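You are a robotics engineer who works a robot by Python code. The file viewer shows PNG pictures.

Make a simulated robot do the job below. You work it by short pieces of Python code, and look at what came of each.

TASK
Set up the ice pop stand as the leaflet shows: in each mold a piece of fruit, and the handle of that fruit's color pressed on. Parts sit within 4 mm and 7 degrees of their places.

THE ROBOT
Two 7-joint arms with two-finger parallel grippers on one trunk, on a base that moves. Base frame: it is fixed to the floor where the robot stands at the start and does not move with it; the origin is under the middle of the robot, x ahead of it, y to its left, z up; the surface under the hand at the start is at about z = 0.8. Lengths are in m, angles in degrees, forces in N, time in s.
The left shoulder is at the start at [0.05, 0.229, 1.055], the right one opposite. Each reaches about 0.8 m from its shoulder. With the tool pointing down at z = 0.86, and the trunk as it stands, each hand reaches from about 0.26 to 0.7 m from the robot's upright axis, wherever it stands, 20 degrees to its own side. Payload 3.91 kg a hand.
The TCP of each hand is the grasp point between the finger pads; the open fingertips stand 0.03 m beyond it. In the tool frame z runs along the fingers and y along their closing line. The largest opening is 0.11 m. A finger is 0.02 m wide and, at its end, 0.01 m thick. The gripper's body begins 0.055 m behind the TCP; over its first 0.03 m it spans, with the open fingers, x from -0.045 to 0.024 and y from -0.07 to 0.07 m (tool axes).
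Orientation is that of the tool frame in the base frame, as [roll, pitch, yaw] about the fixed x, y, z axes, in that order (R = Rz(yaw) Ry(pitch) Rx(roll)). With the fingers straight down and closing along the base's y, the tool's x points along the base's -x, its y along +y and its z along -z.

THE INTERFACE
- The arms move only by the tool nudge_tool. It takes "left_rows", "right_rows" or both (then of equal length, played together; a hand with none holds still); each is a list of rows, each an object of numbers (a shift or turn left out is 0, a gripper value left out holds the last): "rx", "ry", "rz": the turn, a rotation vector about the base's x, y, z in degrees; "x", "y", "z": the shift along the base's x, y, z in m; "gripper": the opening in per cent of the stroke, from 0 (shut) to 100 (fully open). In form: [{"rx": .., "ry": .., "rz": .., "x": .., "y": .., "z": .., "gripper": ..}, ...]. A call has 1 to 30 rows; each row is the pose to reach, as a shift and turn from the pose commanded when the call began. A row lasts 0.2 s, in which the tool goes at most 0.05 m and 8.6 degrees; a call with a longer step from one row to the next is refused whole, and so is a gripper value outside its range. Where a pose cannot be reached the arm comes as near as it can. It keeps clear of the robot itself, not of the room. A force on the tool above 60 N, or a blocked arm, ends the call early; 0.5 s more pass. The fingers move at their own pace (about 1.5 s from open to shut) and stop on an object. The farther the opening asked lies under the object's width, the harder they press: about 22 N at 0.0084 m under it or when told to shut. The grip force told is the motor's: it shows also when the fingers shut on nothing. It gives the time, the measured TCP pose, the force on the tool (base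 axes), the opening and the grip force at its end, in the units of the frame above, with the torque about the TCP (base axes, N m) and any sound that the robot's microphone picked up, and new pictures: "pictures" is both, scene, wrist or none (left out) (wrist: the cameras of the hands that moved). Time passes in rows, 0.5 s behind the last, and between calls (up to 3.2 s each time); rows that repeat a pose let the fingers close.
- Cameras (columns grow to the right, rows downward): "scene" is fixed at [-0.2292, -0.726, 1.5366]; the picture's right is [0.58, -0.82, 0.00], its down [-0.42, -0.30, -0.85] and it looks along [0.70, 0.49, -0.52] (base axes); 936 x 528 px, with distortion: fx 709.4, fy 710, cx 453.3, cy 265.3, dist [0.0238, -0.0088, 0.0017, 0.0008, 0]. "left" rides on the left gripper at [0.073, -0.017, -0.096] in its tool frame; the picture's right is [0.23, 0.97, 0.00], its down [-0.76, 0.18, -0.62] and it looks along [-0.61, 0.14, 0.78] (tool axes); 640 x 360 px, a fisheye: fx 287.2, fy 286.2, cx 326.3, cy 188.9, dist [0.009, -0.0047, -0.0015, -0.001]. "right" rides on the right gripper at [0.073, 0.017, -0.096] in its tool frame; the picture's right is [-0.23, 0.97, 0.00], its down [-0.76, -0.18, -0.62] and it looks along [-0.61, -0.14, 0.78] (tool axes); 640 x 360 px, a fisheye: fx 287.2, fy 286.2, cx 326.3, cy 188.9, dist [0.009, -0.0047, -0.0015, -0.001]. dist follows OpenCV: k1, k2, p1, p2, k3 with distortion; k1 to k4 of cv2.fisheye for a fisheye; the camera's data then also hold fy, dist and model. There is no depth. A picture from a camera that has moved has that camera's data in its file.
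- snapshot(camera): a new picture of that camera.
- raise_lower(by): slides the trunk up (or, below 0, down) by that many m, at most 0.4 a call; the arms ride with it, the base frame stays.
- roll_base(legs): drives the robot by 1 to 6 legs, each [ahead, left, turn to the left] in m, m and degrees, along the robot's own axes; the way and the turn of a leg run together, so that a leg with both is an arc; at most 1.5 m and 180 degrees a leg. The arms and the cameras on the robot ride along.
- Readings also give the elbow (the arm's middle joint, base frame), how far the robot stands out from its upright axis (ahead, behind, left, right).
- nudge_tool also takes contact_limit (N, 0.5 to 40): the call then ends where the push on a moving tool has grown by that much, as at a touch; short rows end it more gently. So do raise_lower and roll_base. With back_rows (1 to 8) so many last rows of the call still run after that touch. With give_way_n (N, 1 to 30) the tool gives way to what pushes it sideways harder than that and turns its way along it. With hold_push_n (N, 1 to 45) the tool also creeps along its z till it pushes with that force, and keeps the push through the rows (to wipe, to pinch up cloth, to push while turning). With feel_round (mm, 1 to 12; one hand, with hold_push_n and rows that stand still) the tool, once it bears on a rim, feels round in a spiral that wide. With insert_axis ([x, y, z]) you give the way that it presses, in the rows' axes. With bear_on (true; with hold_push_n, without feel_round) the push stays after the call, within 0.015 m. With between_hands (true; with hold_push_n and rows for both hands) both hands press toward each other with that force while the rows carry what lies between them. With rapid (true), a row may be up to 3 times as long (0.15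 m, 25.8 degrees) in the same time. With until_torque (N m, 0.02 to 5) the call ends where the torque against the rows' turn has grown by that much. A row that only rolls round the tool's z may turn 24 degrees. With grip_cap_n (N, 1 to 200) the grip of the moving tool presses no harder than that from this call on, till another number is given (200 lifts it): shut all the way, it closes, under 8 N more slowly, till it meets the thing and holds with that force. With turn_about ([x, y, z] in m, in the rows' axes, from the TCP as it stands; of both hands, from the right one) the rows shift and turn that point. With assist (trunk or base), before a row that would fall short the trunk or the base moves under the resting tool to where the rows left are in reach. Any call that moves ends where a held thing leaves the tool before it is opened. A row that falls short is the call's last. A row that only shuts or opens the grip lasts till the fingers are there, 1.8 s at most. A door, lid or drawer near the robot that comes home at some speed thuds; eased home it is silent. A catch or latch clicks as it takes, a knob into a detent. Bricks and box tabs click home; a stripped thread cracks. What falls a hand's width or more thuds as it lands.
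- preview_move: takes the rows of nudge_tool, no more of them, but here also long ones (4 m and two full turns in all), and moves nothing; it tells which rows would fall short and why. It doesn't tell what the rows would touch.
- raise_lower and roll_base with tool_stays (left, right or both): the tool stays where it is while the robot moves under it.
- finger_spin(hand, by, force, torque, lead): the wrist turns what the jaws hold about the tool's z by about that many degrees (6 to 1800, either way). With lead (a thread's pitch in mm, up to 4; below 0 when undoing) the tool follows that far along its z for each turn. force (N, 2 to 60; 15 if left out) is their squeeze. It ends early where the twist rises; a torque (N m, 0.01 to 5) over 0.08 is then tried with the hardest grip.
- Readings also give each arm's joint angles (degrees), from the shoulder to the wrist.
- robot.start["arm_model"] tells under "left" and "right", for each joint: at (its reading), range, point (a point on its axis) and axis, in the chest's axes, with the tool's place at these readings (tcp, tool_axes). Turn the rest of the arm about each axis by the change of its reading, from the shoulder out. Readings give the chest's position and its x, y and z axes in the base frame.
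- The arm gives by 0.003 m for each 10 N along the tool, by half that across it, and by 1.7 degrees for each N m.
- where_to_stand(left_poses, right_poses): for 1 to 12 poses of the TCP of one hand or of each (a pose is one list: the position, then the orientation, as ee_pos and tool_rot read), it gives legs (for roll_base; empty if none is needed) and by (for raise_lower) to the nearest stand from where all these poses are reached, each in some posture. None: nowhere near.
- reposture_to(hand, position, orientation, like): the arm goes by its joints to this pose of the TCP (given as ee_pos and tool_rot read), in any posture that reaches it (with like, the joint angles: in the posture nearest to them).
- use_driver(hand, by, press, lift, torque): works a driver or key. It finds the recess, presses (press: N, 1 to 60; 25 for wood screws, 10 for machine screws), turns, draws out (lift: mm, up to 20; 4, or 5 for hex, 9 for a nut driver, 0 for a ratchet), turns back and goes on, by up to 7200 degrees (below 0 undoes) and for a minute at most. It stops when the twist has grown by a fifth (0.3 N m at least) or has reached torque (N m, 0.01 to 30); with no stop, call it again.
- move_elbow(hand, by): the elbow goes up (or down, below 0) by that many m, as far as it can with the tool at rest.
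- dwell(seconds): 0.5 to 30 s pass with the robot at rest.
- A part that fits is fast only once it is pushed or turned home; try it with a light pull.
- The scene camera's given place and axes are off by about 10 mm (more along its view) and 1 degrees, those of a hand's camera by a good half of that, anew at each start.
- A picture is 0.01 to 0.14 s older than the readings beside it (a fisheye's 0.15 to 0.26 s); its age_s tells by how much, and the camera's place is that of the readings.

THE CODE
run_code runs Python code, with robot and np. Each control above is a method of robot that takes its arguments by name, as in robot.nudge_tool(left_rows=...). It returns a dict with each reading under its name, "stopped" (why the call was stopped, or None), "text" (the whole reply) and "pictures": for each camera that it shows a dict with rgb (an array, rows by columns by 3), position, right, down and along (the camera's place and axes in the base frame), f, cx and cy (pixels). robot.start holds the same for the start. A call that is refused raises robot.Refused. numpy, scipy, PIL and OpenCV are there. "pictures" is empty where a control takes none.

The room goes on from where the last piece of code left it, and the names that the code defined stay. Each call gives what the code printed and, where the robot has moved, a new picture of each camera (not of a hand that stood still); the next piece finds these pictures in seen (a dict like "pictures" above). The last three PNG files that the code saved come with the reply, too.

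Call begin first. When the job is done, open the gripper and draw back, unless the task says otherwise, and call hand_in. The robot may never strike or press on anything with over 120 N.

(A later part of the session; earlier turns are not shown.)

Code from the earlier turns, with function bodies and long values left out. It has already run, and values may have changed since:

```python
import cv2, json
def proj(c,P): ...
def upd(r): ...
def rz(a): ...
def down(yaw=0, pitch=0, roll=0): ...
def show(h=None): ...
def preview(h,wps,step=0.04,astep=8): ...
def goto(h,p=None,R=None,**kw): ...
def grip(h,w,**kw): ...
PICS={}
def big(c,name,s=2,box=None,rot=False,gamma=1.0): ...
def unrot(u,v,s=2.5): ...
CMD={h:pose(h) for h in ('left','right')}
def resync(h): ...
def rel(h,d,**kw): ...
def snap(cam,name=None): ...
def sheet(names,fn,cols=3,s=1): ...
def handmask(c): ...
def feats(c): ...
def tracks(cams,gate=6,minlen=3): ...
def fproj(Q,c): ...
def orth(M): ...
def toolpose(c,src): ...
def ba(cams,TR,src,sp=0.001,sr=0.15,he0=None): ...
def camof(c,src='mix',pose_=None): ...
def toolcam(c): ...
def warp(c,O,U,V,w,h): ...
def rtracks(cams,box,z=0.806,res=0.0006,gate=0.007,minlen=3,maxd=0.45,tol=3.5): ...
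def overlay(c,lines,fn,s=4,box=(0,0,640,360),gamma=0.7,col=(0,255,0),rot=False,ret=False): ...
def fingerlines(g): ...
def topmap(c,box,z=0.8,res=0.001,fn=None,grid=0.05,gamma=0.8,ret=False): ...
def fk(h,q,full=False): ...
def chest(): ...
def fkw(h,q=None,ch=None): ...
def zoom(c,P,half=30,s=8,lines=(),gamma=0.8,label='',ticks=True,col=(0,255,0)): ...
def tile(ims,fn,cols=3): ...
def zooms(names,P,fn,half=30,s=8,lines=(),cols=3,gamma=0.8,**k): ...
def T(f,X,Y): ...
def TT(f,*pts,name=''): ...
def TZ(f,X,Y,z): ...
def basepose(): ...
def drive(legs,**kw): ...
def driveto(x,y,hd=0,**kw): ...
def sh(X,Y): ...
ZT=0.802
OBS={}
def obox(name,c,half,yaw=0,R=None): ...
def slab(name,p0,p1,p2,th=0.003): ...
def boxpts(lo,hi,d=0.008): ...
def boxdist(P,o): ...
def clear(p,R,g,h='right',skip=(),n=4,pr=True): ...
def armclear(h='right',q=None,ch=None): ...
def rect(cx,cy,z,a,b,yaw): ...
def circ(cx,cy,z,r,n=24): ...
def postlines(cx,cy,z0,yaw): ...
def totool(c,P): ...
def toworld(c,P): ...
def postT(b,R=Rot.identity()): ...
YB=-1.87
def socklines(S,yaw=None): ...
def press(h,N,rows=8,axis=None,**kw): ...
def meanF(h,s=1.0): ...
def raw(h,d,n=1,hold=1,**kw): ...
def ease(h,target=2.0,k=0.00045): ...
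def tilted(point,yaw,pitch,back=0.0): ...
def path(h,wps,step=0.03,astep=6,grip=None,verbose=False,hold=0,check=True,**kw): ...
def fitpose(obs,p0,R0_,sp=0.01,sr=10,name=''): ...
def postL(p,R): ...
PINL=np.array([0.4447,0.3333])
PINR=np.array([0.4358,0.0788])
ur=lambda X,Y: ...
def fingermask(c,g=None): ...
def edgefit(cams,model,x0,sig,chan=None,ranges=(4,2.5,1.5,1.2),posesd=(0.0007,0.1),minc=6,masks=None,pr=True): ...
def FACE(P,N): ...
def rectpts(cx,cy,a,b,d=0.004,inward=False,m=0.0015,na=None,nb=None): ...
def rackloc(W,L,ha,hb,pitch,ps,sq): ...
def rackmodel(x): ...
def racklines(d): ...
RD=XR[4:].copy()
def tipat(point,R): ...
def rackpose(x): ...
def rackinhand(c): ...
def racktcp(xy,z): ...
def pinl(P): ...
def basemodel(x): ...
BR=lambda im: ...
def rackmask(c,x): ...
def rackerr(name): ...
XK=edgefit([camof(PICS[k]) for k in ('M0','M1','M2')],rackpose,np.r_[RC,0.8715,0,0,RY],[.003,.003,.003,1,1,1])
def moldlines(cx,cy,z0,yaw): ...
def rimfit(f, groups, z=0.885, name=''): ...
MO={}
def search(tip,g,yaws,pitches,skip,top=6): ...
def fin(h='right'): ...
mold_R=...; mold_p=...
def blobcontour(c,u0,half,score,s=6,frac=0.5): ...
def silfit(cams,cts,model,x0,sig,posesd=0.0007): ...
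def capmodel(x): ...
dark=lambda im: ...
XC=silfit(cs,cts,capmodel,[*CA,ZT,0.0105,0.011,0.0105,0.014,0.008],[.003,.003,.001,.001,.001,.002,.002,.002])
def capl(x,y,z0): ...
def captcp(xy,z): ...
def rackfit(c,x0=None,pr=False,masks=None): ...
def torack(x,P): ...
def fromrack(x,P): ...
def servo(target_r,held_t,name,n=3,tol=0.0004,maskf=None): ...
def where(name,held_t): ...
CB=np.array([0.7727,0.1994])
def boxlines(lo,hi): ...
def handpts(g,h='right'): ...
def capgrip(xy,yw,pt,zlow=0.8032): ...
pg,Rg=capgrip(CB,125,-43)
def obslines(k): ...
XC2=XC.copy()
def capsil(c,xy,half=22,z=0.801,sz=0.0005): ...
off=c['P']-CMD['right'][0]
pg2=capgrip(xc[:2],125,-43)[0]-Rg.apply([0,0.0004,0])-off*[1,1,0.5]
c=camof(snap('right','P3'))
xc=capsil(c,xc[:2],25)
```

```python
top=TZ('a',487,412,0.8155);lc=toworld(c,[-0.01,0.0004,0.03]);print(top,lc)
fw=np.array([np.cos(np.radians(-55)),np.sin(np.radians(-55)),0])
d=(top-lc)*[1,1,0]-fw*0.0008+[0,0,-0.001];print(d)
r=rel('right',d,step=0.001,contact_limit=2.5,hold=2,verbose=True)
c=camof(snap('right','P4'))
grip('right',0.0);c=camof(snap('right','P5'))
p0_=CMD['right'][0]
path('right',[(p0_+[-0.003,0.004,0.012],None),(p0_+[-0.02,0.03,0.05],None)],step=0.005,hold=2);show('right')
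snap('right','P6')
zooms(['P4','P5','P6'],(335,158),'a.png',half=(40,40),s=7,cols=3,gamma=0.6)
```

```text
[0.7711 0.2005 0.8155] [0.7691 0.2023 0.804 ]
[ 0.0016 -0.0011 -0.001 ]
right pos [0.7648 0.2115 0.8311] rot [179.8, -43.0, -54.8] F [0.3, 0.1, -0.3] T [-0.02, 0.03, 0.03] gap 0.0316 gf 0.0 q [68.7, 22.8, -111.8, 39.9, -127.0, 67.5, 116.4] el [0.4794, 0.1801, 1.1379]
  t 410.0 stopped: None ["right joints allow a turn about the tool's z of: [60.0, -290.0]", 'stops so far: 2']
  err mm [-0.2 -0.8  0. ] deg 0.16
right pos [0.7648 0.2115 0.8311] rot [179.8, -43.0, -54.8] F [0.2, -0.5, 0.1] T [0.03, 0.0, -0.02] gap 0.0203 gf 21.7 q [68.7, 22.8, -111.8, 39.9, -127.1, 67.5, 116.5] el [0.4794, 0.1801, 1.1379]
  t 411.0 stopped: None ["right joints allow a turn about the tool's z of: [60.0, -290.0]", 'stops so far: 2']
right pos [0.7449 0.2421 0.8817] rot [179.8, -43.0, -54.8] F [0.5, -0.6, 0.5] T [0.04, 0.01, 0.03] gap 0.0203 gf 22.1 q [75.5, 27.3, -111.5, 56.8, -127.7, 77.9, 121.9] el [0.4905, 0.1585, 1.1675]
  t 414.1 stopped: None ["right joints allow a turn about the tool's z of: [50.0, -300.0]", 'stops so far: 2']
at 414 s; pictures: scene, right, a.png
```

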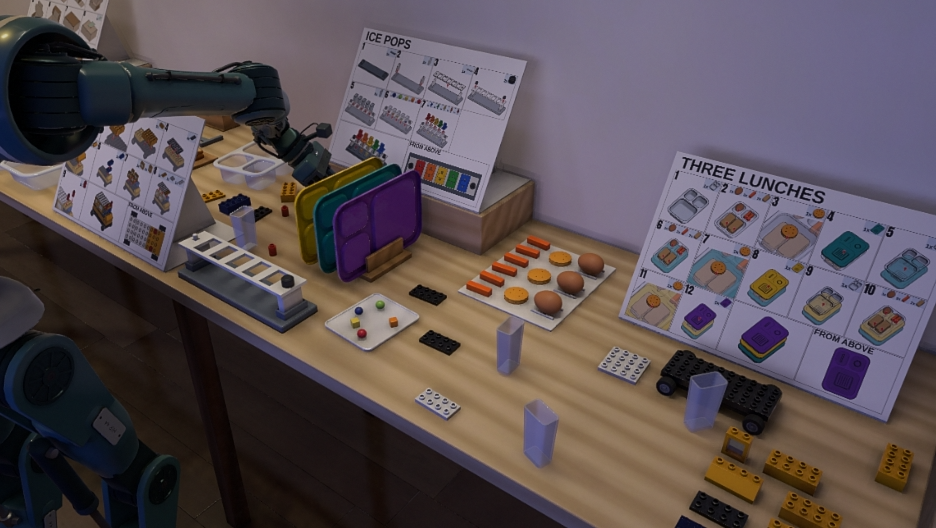

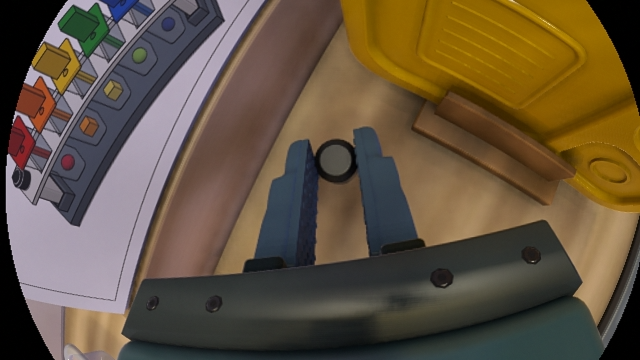

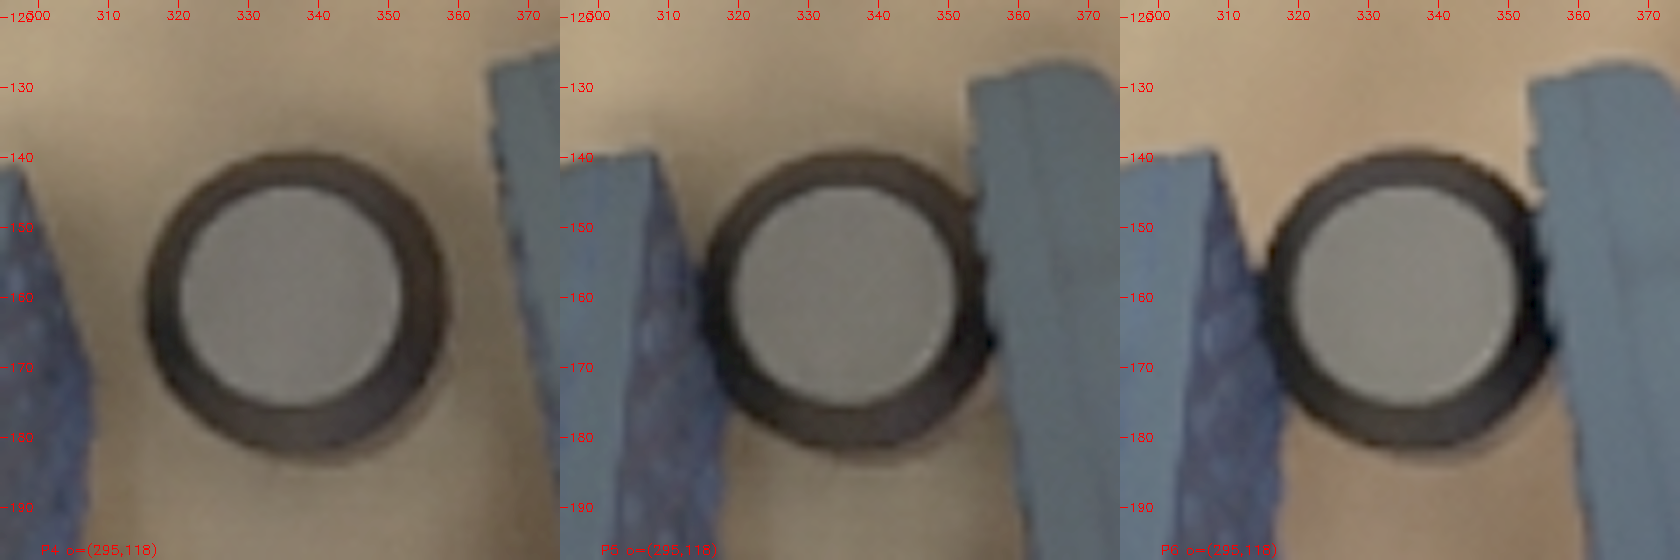

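```python
c=camof(PICS['P5']);top=TZ('a',845,295,0.8153);capb_p=totool(c,top-[0,0,0.0138]);capb_R=c['R'].inv();print(capb_p)
def capBpose(xy,z,yw):
    R=rz(yw-125)*capb_R.inv();return np.r_[xy,z]-R.apply(capb_p),R
for yw in (165,180,195,210,225): clear(*capBpose(PINL,0.8714,yw),0.034,skip=['postL','rack'],n=3)
path('right',[(pg+[-0.02,0.03,0.15],None),(pg+[-0.05,0.01,0.28],None)],step=0.02)
goto('right',(0.60,0.20,1.13),rz(70)*CMD['right'][1]);armclear()
driveto(-0.06,0.50,0)
p,R=capBpose(PINL+[-0.025,-0.01],0.905,195)
path('right',[(p+[-0.01,-0.03,0.12],R),(p,R)],step=0.02,hold=3)
c=camof(snap('right','P7'));show('right');armclear()
x=rackfit(c,pr=True)
zooms(['P7'],np.r_[PINL,0.885],'a.png',half=(50,60),s=8,cols=1,lines=pinl(fromrack(x,[0,0.12715,0])))
```

```text
[-0.0103  0.0005  0.0309]
clear mm [(10, 'finger', 'bus'), (47, 'housing', 'bus'), (65, 'finger', 'M3')]
clear mm [(13, 'finger', 'bus'), (60, 'housing', 'bus'), (70, 'finger', 'M3')]
clear mm [(14, 'finger', 'bus'), (66, 'finger', 'M3'), (70, 'finger', 'table')]
clear mm [(13, 'finger', 'bus'), (60, 'finger', 'M3'), (70, 'finger', 'table')]
clear mm [(16, 'finger', 'bus'), (55, 'finger', 'M3'), (70, 'finger', 'table')]
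arm clear right [(240, 'fore', 'bus'), (250, 'fore', 'lidY'), (250, 'fore', 'lids')]
base [-0.0577  0.5014  0.4   ] out [0.468, 0.295, 0.691, 0.601] chest [-0.0594, 0.5026, 1.2535] stopped None ['stops so far: 2']
right pos [0.4073 0.3205 0.9338] rot [179.8, -43.2, 15.4] F [-0.1, -0.6, 0.0] T [0.03, -0.02, 0.0] gap 0.0203 gf 22.1 q [77.9, 54.2, -112.6, 120.1, -162.0, 51.0, 83.5] el [0.1872, 0.0332, 1.1993]
  t 427.1 stopped: None ["right joints allow a turn about the tool's z of: [160.0, -260.0]", 'stops so far: 2']
arm clear right [(183, 'fore', 'postL'), (184, 'fore', 'rack'), (190, 'fore', 'bus')]
n [196] med px 0.105 x [ 0.4402  0.2073  0.8719 -0.0069 -0.1572 -2.051 ]
at 427 s; pictures: scene, right, left, a.png
```

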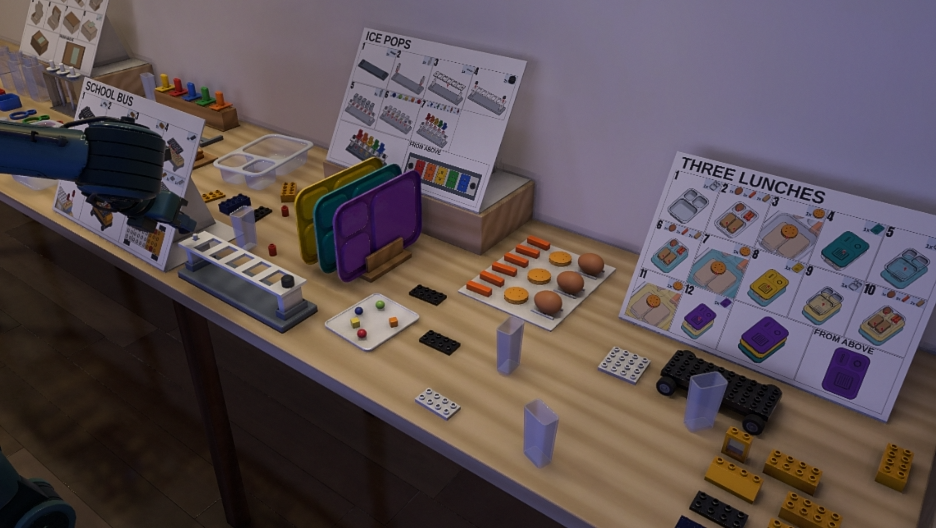

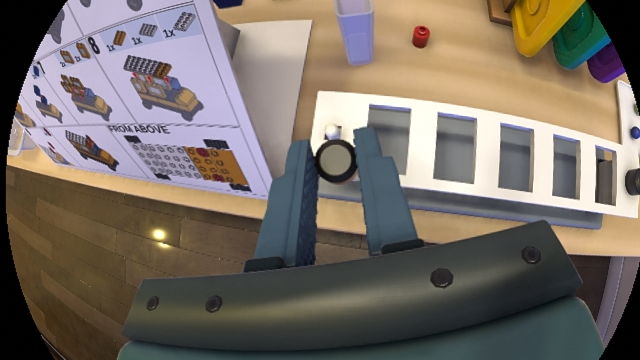

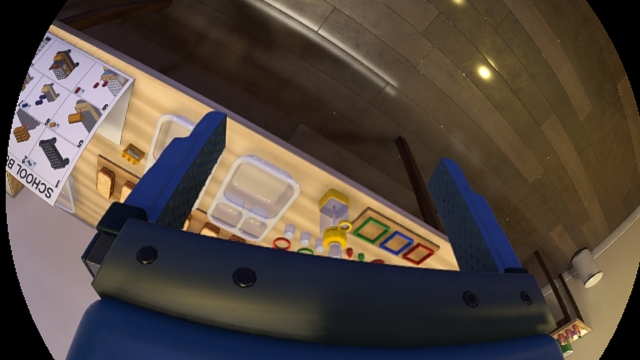

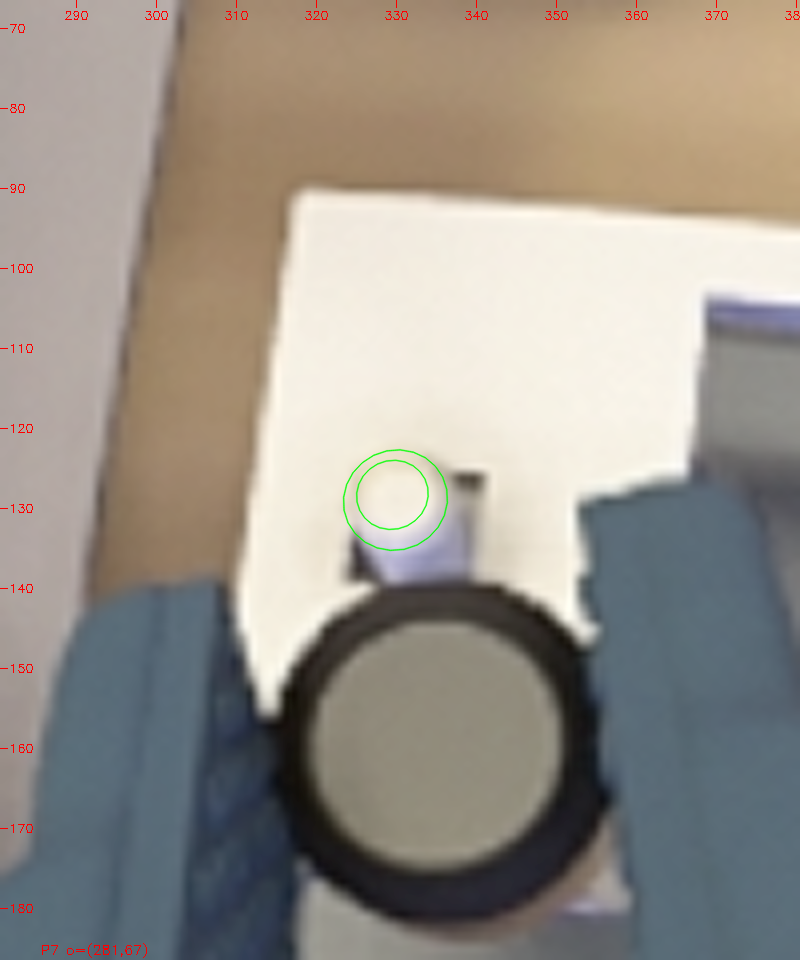

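```python
pin_l=torack(x,TZ('a',395,496,x[2]+0.0106));print(pin_l)
rel('right',(fromrack(x,pin_l)-toworld(c,capb_p))*[1,1,0],step=0.008)
c,x,d=servo(pin_l+[0,0,0.003],capb_p,'P8')
r=rel('right',(0,0,-0.009),step=0.001,contact_limit=3,hold=1,verbose=True)
c,x,q=where('P9',capb_p)
zooms(['P8','P9'],(335,158),'a.png',half=(40,40),s=7,cols=2,gamma=0.6)
```

```text
[-0.0001  0.1269  0.0106]
need mm [  0.82   0.13 -18.58] rack [ 0.4407  0.2074  0.8712 -0.0094 -0.1536 -2.1369]
need mm [-0.47 -0.96 -0.93] rack [ 0.4407  0.2072  0.8713 -0.0103 -0.1527 -2.0172]
need mm [-0.19  0.63 -0.09] rack [ 0.4399  0.2067  0.8716 -0.0076 -0.1551 -2.1019]
need mm [-0.13  0.6   0.94] rack [ 0.4403  0.2068  0.8714 -0.0029 -0.1543 -2.046 ]
right pos [0.4298 0.3303 0.9057] rot [179.9, -43.2, 15.4] F [-0.3, -0.4, -0.6] T [0.0, -0.01, 0.0] gap 0.0207 gf 22.3 q [75.1, 48.8, -112.2, 111.9, -163.1, 48.1, 84.7] el [0.2008, 0.0532, 1.1847]
  t 433.7 stopped: None ["right joints allow a turn about the tool's z of: [150.0, -260.0]", 'stops so far: 2']
  err mm [1.5 0.1 0.3] deg 0.32
in rack mm [ -0.71 127.21   5.01] rack [ 0.4401  0.2071  0.8707 -0.0037 -0.1517 -2.1618]
at 434 s; pictures: scene, right, a.png
```

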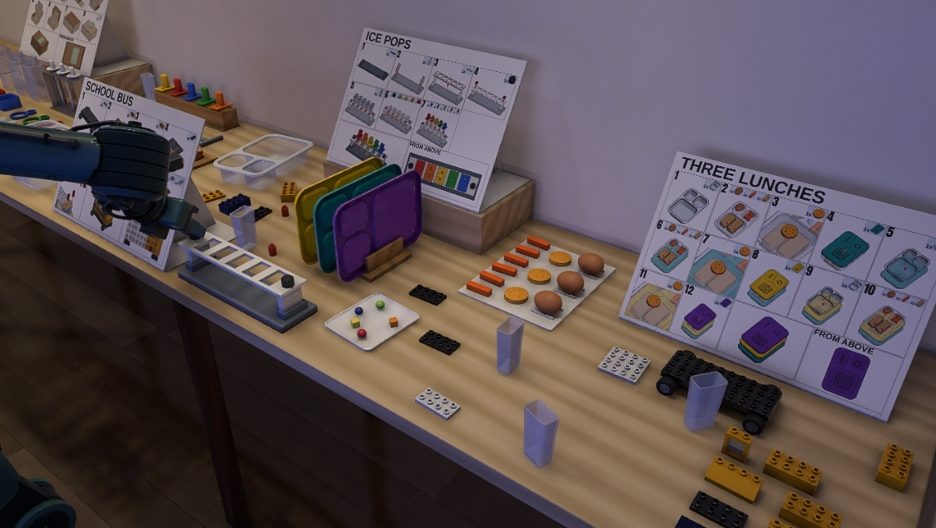

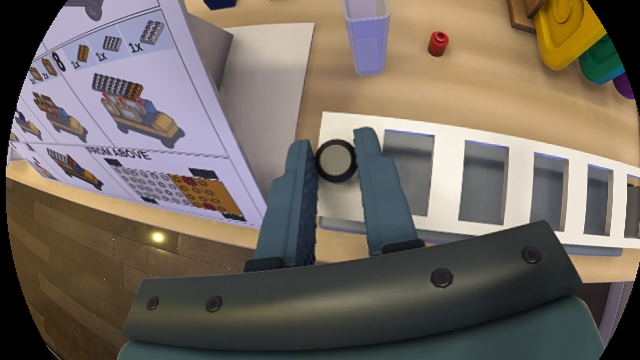

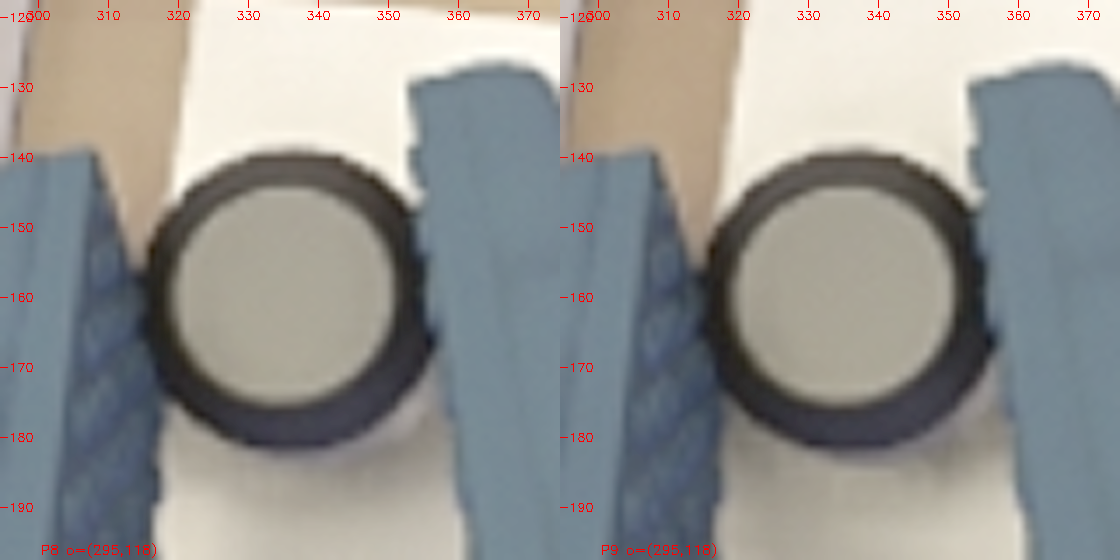

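```python
r=rel('right',(0,0,-0.009),step=0.001,contact_limit=6,hold=1,verbose=True)
c,x,q=where('P10',capb_p)
zooms(['P9','P10'],(335,158),'a.png',half=(40,40),s=7,cols=2,gamma=0.6)
```

```text
right pos [0.4305 0.3306 0.9024] rot [180.0, -43.4, 15.4] F [-1.2, 0.4, 0.7] T [0.03, 0.01, -0.01] gap 0.0207 gf 21.9 q [74.2, 48.8, -111.9, 111.4, -164.1, 47.7, 84.9] el [0.1971, 0.0516, 1.1801]
  t 435.9 stopped: stopped in row 8 (right hand): the force on the tool changed by as much as was asked; the commanded pose now lies on the row's line, as far along as the tool got ["right joints allow a turn about the tool's z of: [150.0, -260.0]", 'heard: snap', 'stops so far: 2', "stopped in row 8 (right hand): the force on the tool changed by as much as was asked; the commanded pose now lies on the row's line, as far along as the tool got"]
  err mm [ 0.8 -0.2 -5.4] deg 0.52
in rack mm [ -0.41 126.72   1.02] rack [ 0.4408  0.207   0.8714 -0.0003 -0.1549 -2.1109]
at 436 s; pictures: scene, right, a.png
```

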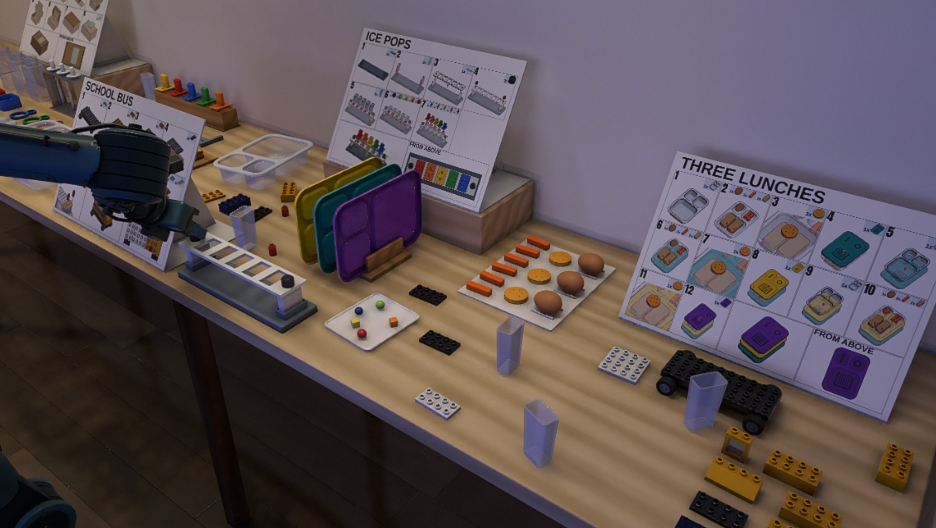

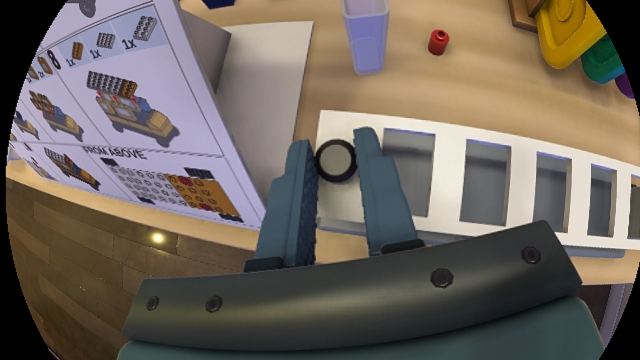

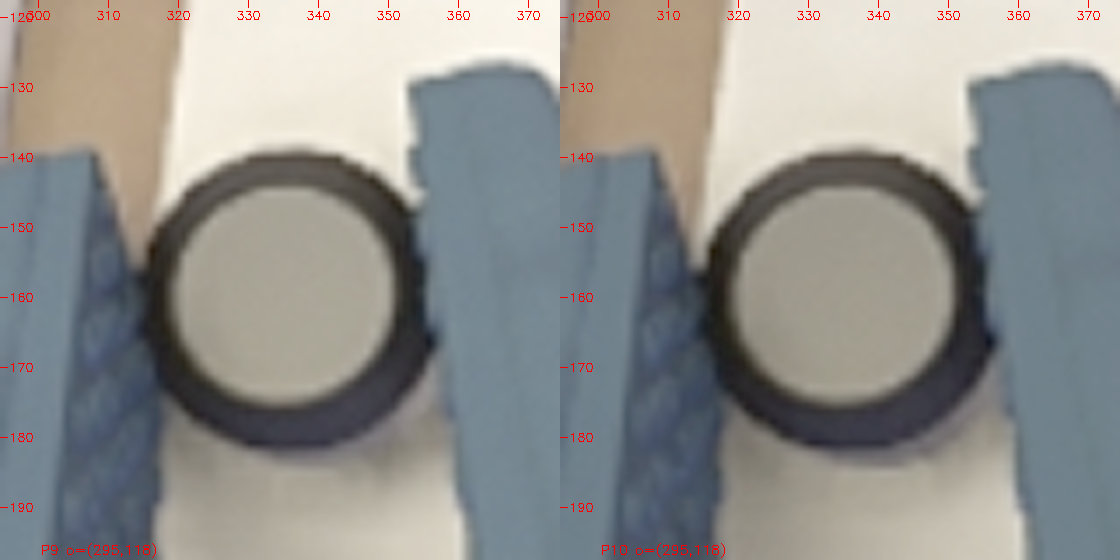

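```python
grip('right',0.032)
p,R=CMD['right'];path('right',[(p+[-0.004,-0.001,0.012],None),(p+[-0.03,-0.02,0.06],None)],step=0.01,hold=2);snap('right','P11')
goto('right',(0.42,0.24,1.0),down(-175,-20),hold=2);snap('right','P12')
goto('right',(0.42,0.15,0.98),down(-182,-20),hold=2);snap('right','P13')
XK=edgefit([camof(PICS[k]) for k in ('P11','P12','P13')],rackpose,XK,[.003,.003,.003,.3,.3,1])
OBS['postL']=(np.r_[PINL,0.851],np.array([0.022,0.011,0.035]),rz(YB))
zooms(['P11','P12','P13'],np.r_[PINL,0.88],'a.png',half=30,s=9,lines=capl(*fromrack(XK,[0,0.12715,0])))
zooms(['P11','P12','P13'],np.r_[PINR,0.88],'b.png',half=30,s=9,lines=capl(*fromrack(XK,[0,-0.12715,0])))
m=MO['M3']
for fam,g in ((0,0.042),(180,0.042),(90,0.06),(270,0.06)):
    print(fam,[(pt,clear(tipat(np.r_[m[:2],0.867],down(m[2]+fam,pt)),down(m[2]+fam,pt),g,skip=['M3','table'],pr=False)) for pt in (-20,-10,0,10,20)])
```

```text
right pos [0.4325 0.3298 0.9017] rot [179.7, -42.9, 15.7] F [-0.5, 0.0, 0.0] T [-0.01, 0.0, -0.02] gap 0.0323 gf 0.1 q [74.6, 48.7, -112.0, 111.2, -163.0, 47.7, 84.3] el [0.1995, 0.052, 1.1799]
  t 436.6 stopped: None ["right joints allow a turn about the tool's z of: [150.0, -260.0]", 'stops so far: 2']
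n [196, 205, 197] med px 0.105 x [ 0.4407  0.2062  0.8716 -0.0279 -0.1606 -2.0278]
0 [(-20, (11, 'camera', 'bus')), (-10, (6, 'wrist', 'bus')), (0, (-2, 'wrist', 'bus')), (10, (0, 'housing', 'bus')), (20, (0, 'housing', 'bus'))]
180 [(-20, (0, 'housing', 'bus')), (-10, (0, 'housing', 'bus')), (0, (-2, 'wrist', 'bus')), (10, (6, 'wrist', 'bus')), (20, (30, 'wrist', 'bus'))]
90 [(-20, (-1, 'housing', 'bus')), (-10, (-2, 'wrist', 'bus')), (0, (-2, 'wrist', 'bus')), (10, (30, 'wrist', 'bus')), (20, (13, 'camera', 'lidY'))]
270 [(-20, (12, 'camera', 'bus')), (-10, (4, 'camera', 'bus')), (0, (-2, 'wrist', 'bus')), (10, (-2, 'wrist', 'bus')), (20, (-1, 'housing', 'bus'))]
at 442 s; pictures: scene, right, a.png, b.png
```

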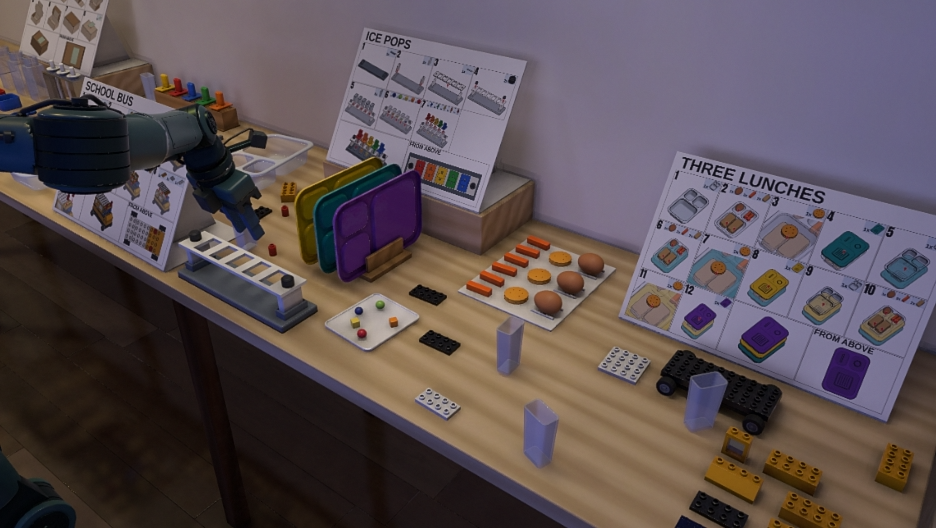

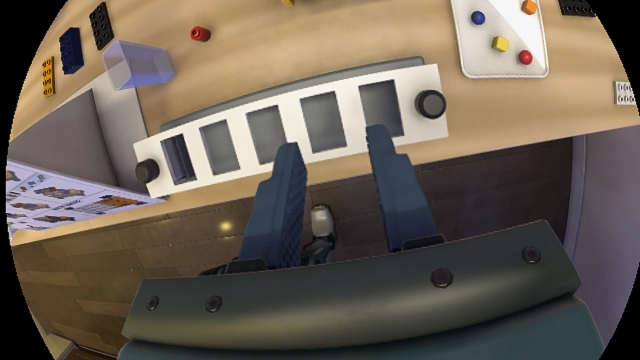

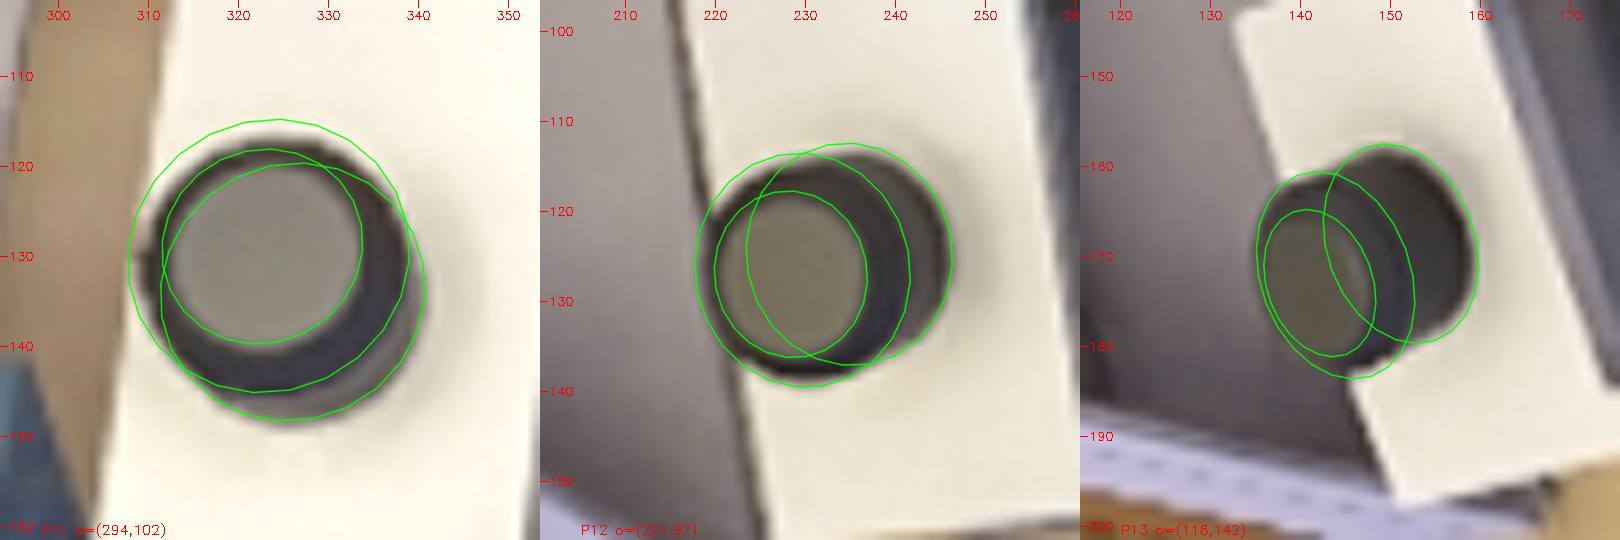

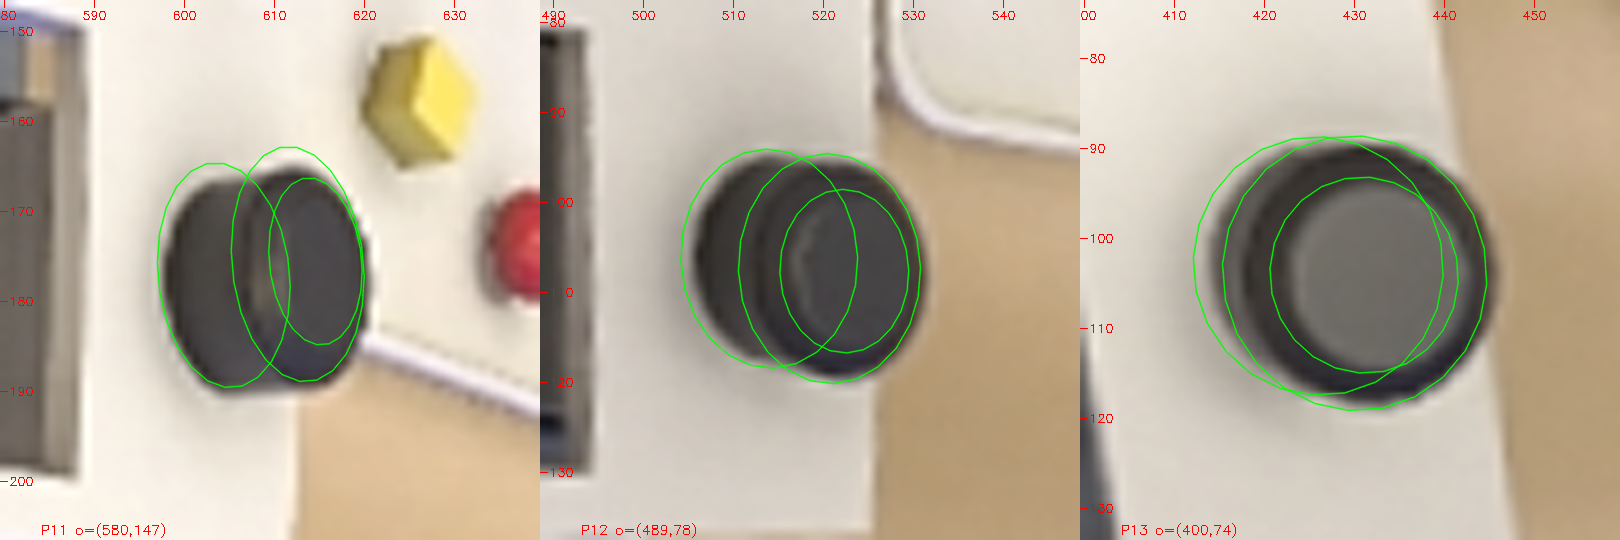

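```python
def moldgrip(name,fam,pt,ztip=0.867):
    m=MO[name];R=down(m[2]+fam,pt)
    return tipat(np.r_[m[:2],ztip],R)-R.apply([0,0.0005,0]),R
def moldcheck(name,pic,fn='a.png'):
    m=MO[name];zooms([pic],np.r_[m[:2],0.865],fn,half=(80,70),s=6,cols=1,lines=moldlines(*m[:2],0.8015,m[2]),gamma=0.9)
goto('right',(0.42,0.2,1.06),down(-225,0))
driveto(0.04,0.45,0)
p,R=moldgrip('M3',90,12)
for d in ((0,-0.02,0.12),(0,-0.01,0.05),(0,0,0)): clear(p+d,R,0.062,skip=['M3','table'],n=3)
path('right',[(p+[-0.02,-0.04,0.17],R),(p+[0,-0.01,0.05],R)],grip=62/1.1,step=0.02,hold=2)
snap('right','Q0');show('right');armclear();moldcheck('M3','Q0')
```

```text
base [0.0386 0.4504 0.1   ] out [0.541, 0.295, 0.69, 0.543] chest [0.0361, 0.4494, 1.2541] stopped None ['stops so far: 2']
clear mm [(42, 'housing', 'bus'), (65, 'finger', 'bus'), (80, 'wrist', 'bus')]
clear mm [(37, 'housing', 'bus'), (49, 'camera', 'lidY'), (50, 'wrist', 'bus')]
clear mm [(33, 'camera', 'lidY'), (35, 'finger', 'rack'), (36, 'wrist', 'bus')]
right pos [0.5528 0.3115 0.9466] rot [-179.9, 11.9, -79.0] F [-0.1, 0.1, 0.2] T [0.02, -0.03, -0.03] gap 0.0622 gf 0.0 q [84.3, 32.4, -104.4, 80.4, -81.7, 64.8, 124.3] el [0.357, 0.0706, 1.2266]
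  t 448.5 stopped: None ["right joints allow a turn about the tool's z of: [50.0, -290.0]", 'stops so far: 2']
arm clear right [(64, 'fore', 'bus'), (133, 'fore', 'lidY'), (136, 'fore', 'lids')]
at 449 s; pictures: scene, right, left, a.png
```

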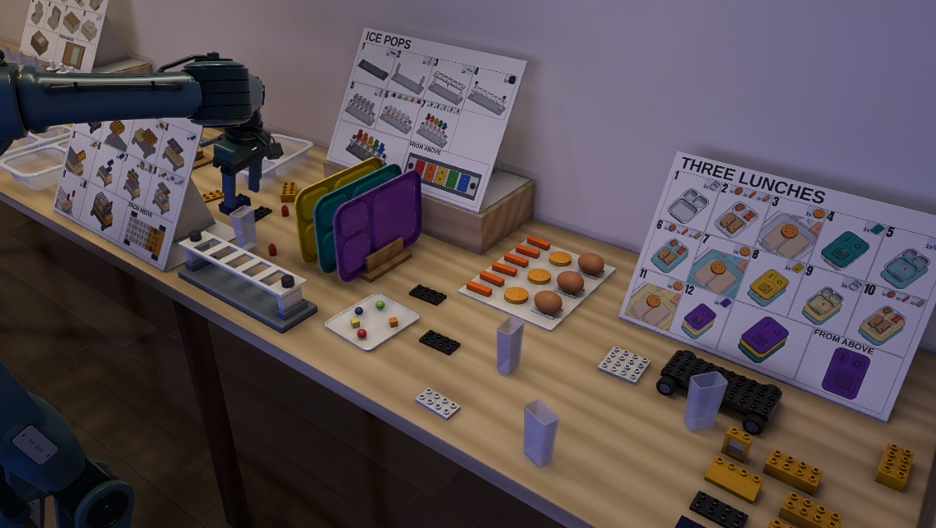

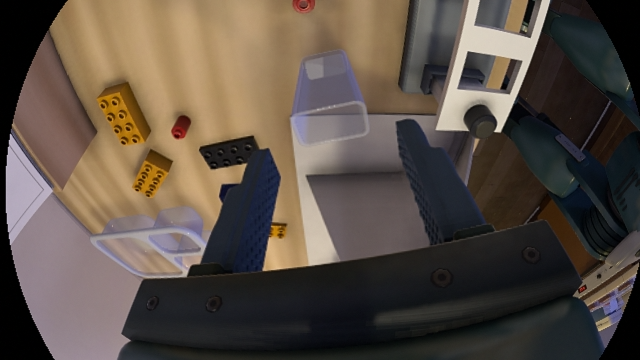

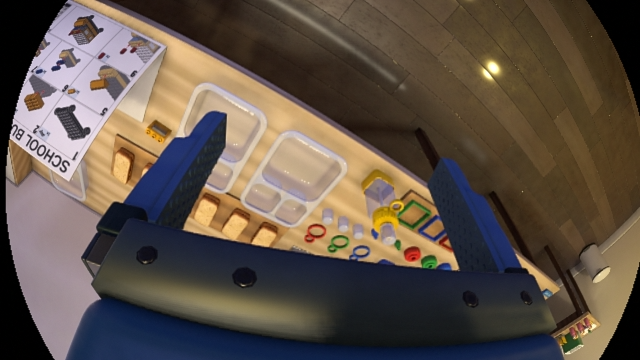

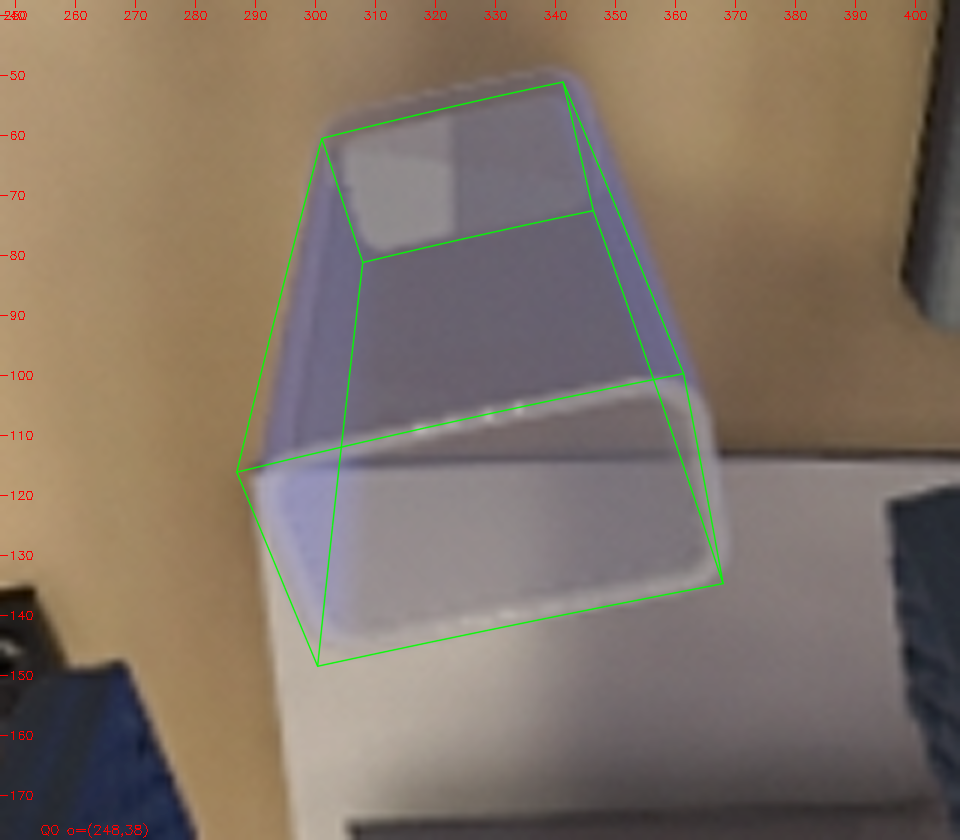

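```python
MO['M3']=rimfit('a',[[(248,468),(702,370),(738,575),(330,655)]],z=0.8845)
def takemold(name,fam,pt,pic,lift=0.03):
    global mold_p,mold_R
    c=camof(PICS[pic]);off=c['P']-PICS[pic]['cp']
    p,R=moldgrip(name,fam,pt);p=p-off*0.8
    goto('right',p+[0,0,0.028],R,step=0.012)
    r=goto('right',p,R,step=0.005,contact_limit=2.5,hold=1)
    if r['stopped']: raise RuntimeError('touched')
    grip('right',0.0,grip_cap_n=12);upd(robot.dwell(seconds=0.5))
    c=camof(snap('right',name+'g'));m=MO[name]
    mold_p=totool(c,np.r_[m[:2],0.8015]);mold_R=c['R'].inv()*rz(m[2]);print('mold bottom in tool',mold_p)
    rel('right',(0,0,lift),step=0.008,hold=1);del OBS[name]
    c=camof(snap('right',name+'l'));show('right')
    zooms([name+'l'],(330,150),'a.png',half=(85,85),s=5,cols=1,lines=[toworld(c,mold_R.apply(l)+mold_p) for l in moldlines(0,0,0,0)])
takemold('M3',90,12,'Q0')
def slot(i,z=0.0): return np.array([0,i*RD[4],z])
def moldpose(i,zb,x=None,flip=0):
    x=XK if x is None else x
    R=rz(x[5]+flip)*mold_R.inv();return np.r_[fromrack(x,slot(i))[:2],zb]-R.apply(mold_p),R
p,R=moldpose(2,0.816);clear(p,R,0.056,n=5)
```

```text
[0.5511 0.3275 0.8845] 10.6 [45.6 26.7 45.  26.5]
right pos [0.5525 0.322  0.8954] rot [-179.9, 11.9, -79.0] F [-0.5, 0.7, -0.9] T [0.04, 0.03, 0.0] gap 0.0452 gf 10.6 q [78.8, 28.6, -105.5, 74.8, -83.8, 60.5, 122.9] el [0.3625, 0.0914, 1.1991]
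  t 452.5 stopped: None ["right joints allow a turn about the tool's z of: [50.0, -290.0]", 'stops so far: 2']
mold bottom in tool [0.0143 0.0013 0.0933]
right pos [0.5549 0.3214 0.9263] rot [-180.0, 11.7, -79.2] F [1.0, 0.4, 0.3] T [0.0, 0.02, 0.01] gap 0.0452 gf 11.1 q [81.8, 30.2, -104.5, 77.8, -82.9, 63.2, 124.3] el [0.3614, 0.0785, 1.2152]
  t 454.2 stopped: None ["right joints allow a turn about the tool's z of: [50.0, -290.0]", 'stops so far: 2']
clear mm [(8, 'finger', 'rack'), (15, 'finger', 'postL'), (58, 'housing', 'bus'), (72, 'finger', 'bus'), (77, 'finger', 'table')]
at 454 s; pictures: scene, right, a.png
```

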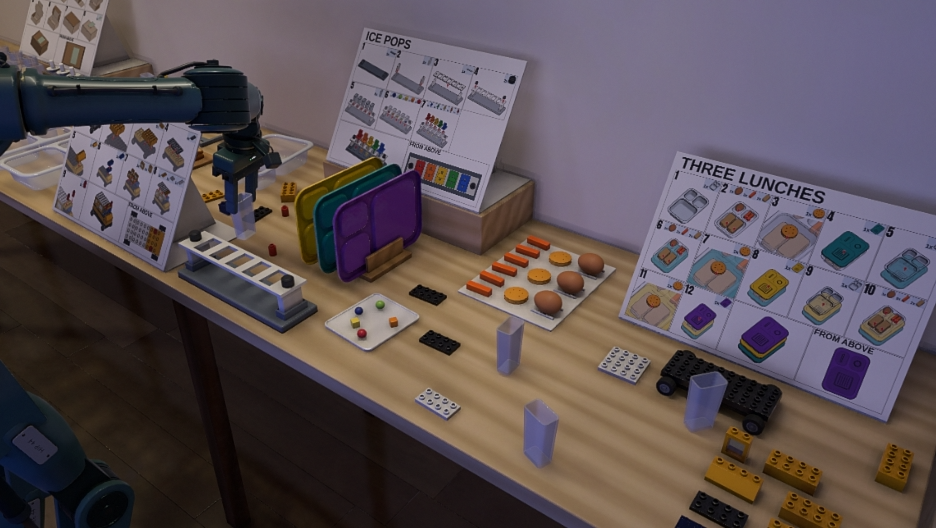

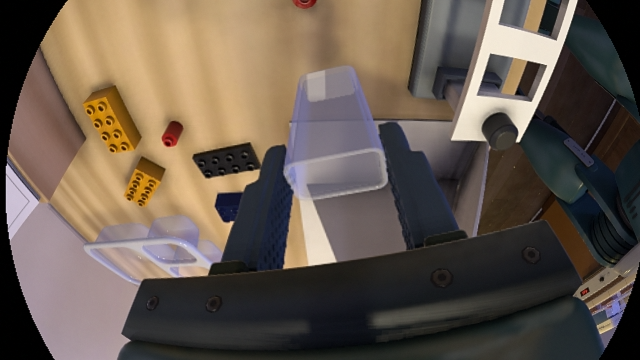

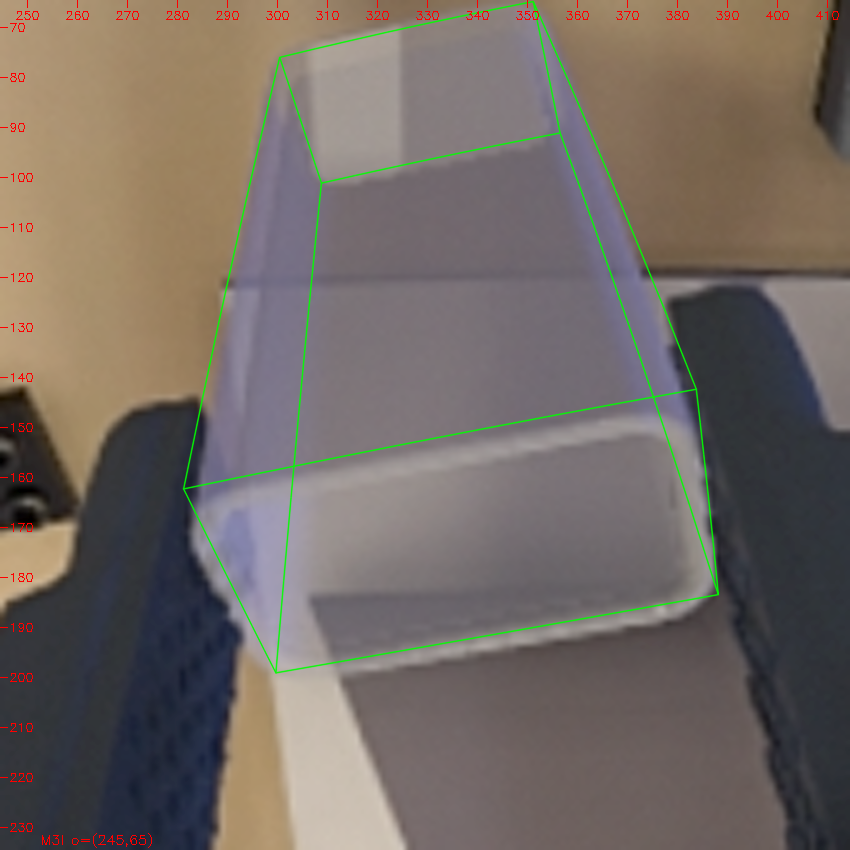

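```python
def moldlines(cx,cy,z0,yaw):
    a=rect(cx,cy,z0,0.0355,0.022,yaw);b=rect(cx,cy,z0+0.0845,0.0455,0.0275,yaw)
    return [a,b]+[[a[i],b[i]] for i in range(4)]
def heldmask(c,pts_tool):
    m=fingermask(c);u=proj(toolcam(c),np.vstack(pts_tool)).astype(np.float32);k=np.zeros_like(m)
    cv2.fillConvexPoly(k,cv2.convexHull(u).astype(np.int32),255);m[cv2.dilate(k,np.ones((7,7),np.uint8))>0]=0;return m
def moldT(): return [mold_R.apply(l)+mold_p for l in moldlines(0,0,0,0)]
PLACED={}
def staticmask(c,m):
    for k,pts in PLACED.items():
        u=proj(c,pts).astype(np.float32)
        if np.abs(u).max()>3000: continue
        q=np.zeros_like(m);cv2.fillConvexPoly(q,cv2.convexHull(u).astype(np.int32),255);m[cv2.dilate(q,np.ones((5,5),np.uint8))>0]=0
    return m
def moldhover(i,name,flip=0):
    p,R=moldpose(i,0.892,flip=flip)
    goto('right',p,R,step=0.015,hold=3)
    for k in range(2):
        c=camof(snap('right',name));x=rackfit(c,masks=[staticmask(c,heldmask(c,moldT()))],pr=True)
        d=fromrack(x,slot(i,0.012))-toworld(c,mold_p);print('need',(d*1000).round(1))
        if k==0: rel('right',d,step=0.008,hold=3)
    zooms([name],fromrack(x,slot(i,0.03)),'a.png',half=(85,85),s=5,cols=1,lines=[toworld(c,l) for l in moldT()][:2]+[fromrack(x,racklines(RD)[3+i])]);armclear()
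p,R=moldpose(2,0.90)
path('right',[(CMD['right'][0]+[0,-0.02,0.075],None),(p,R)],step=0.015)
moldhover(2,'Q1')
```

```text
n [51] med px 0.1 x [ 0.4403  0.2066  0.8713 -0.0291 -0.1605 -2.1254]
need [ 0.6  1.2 -9.5]
n [50] med px 0.172 x [ 0.4407  0.2074  0.8729 -0.0286 -0.1612 -2.2567]
need [-0.1 -0.1  0.7]
arm clear right [(126, 'fore', 'bus'), (178, 'fore', 'lidY'), (181, 'fore', 'lids')]
at 459 s; pictures: scene, right, a.png
```

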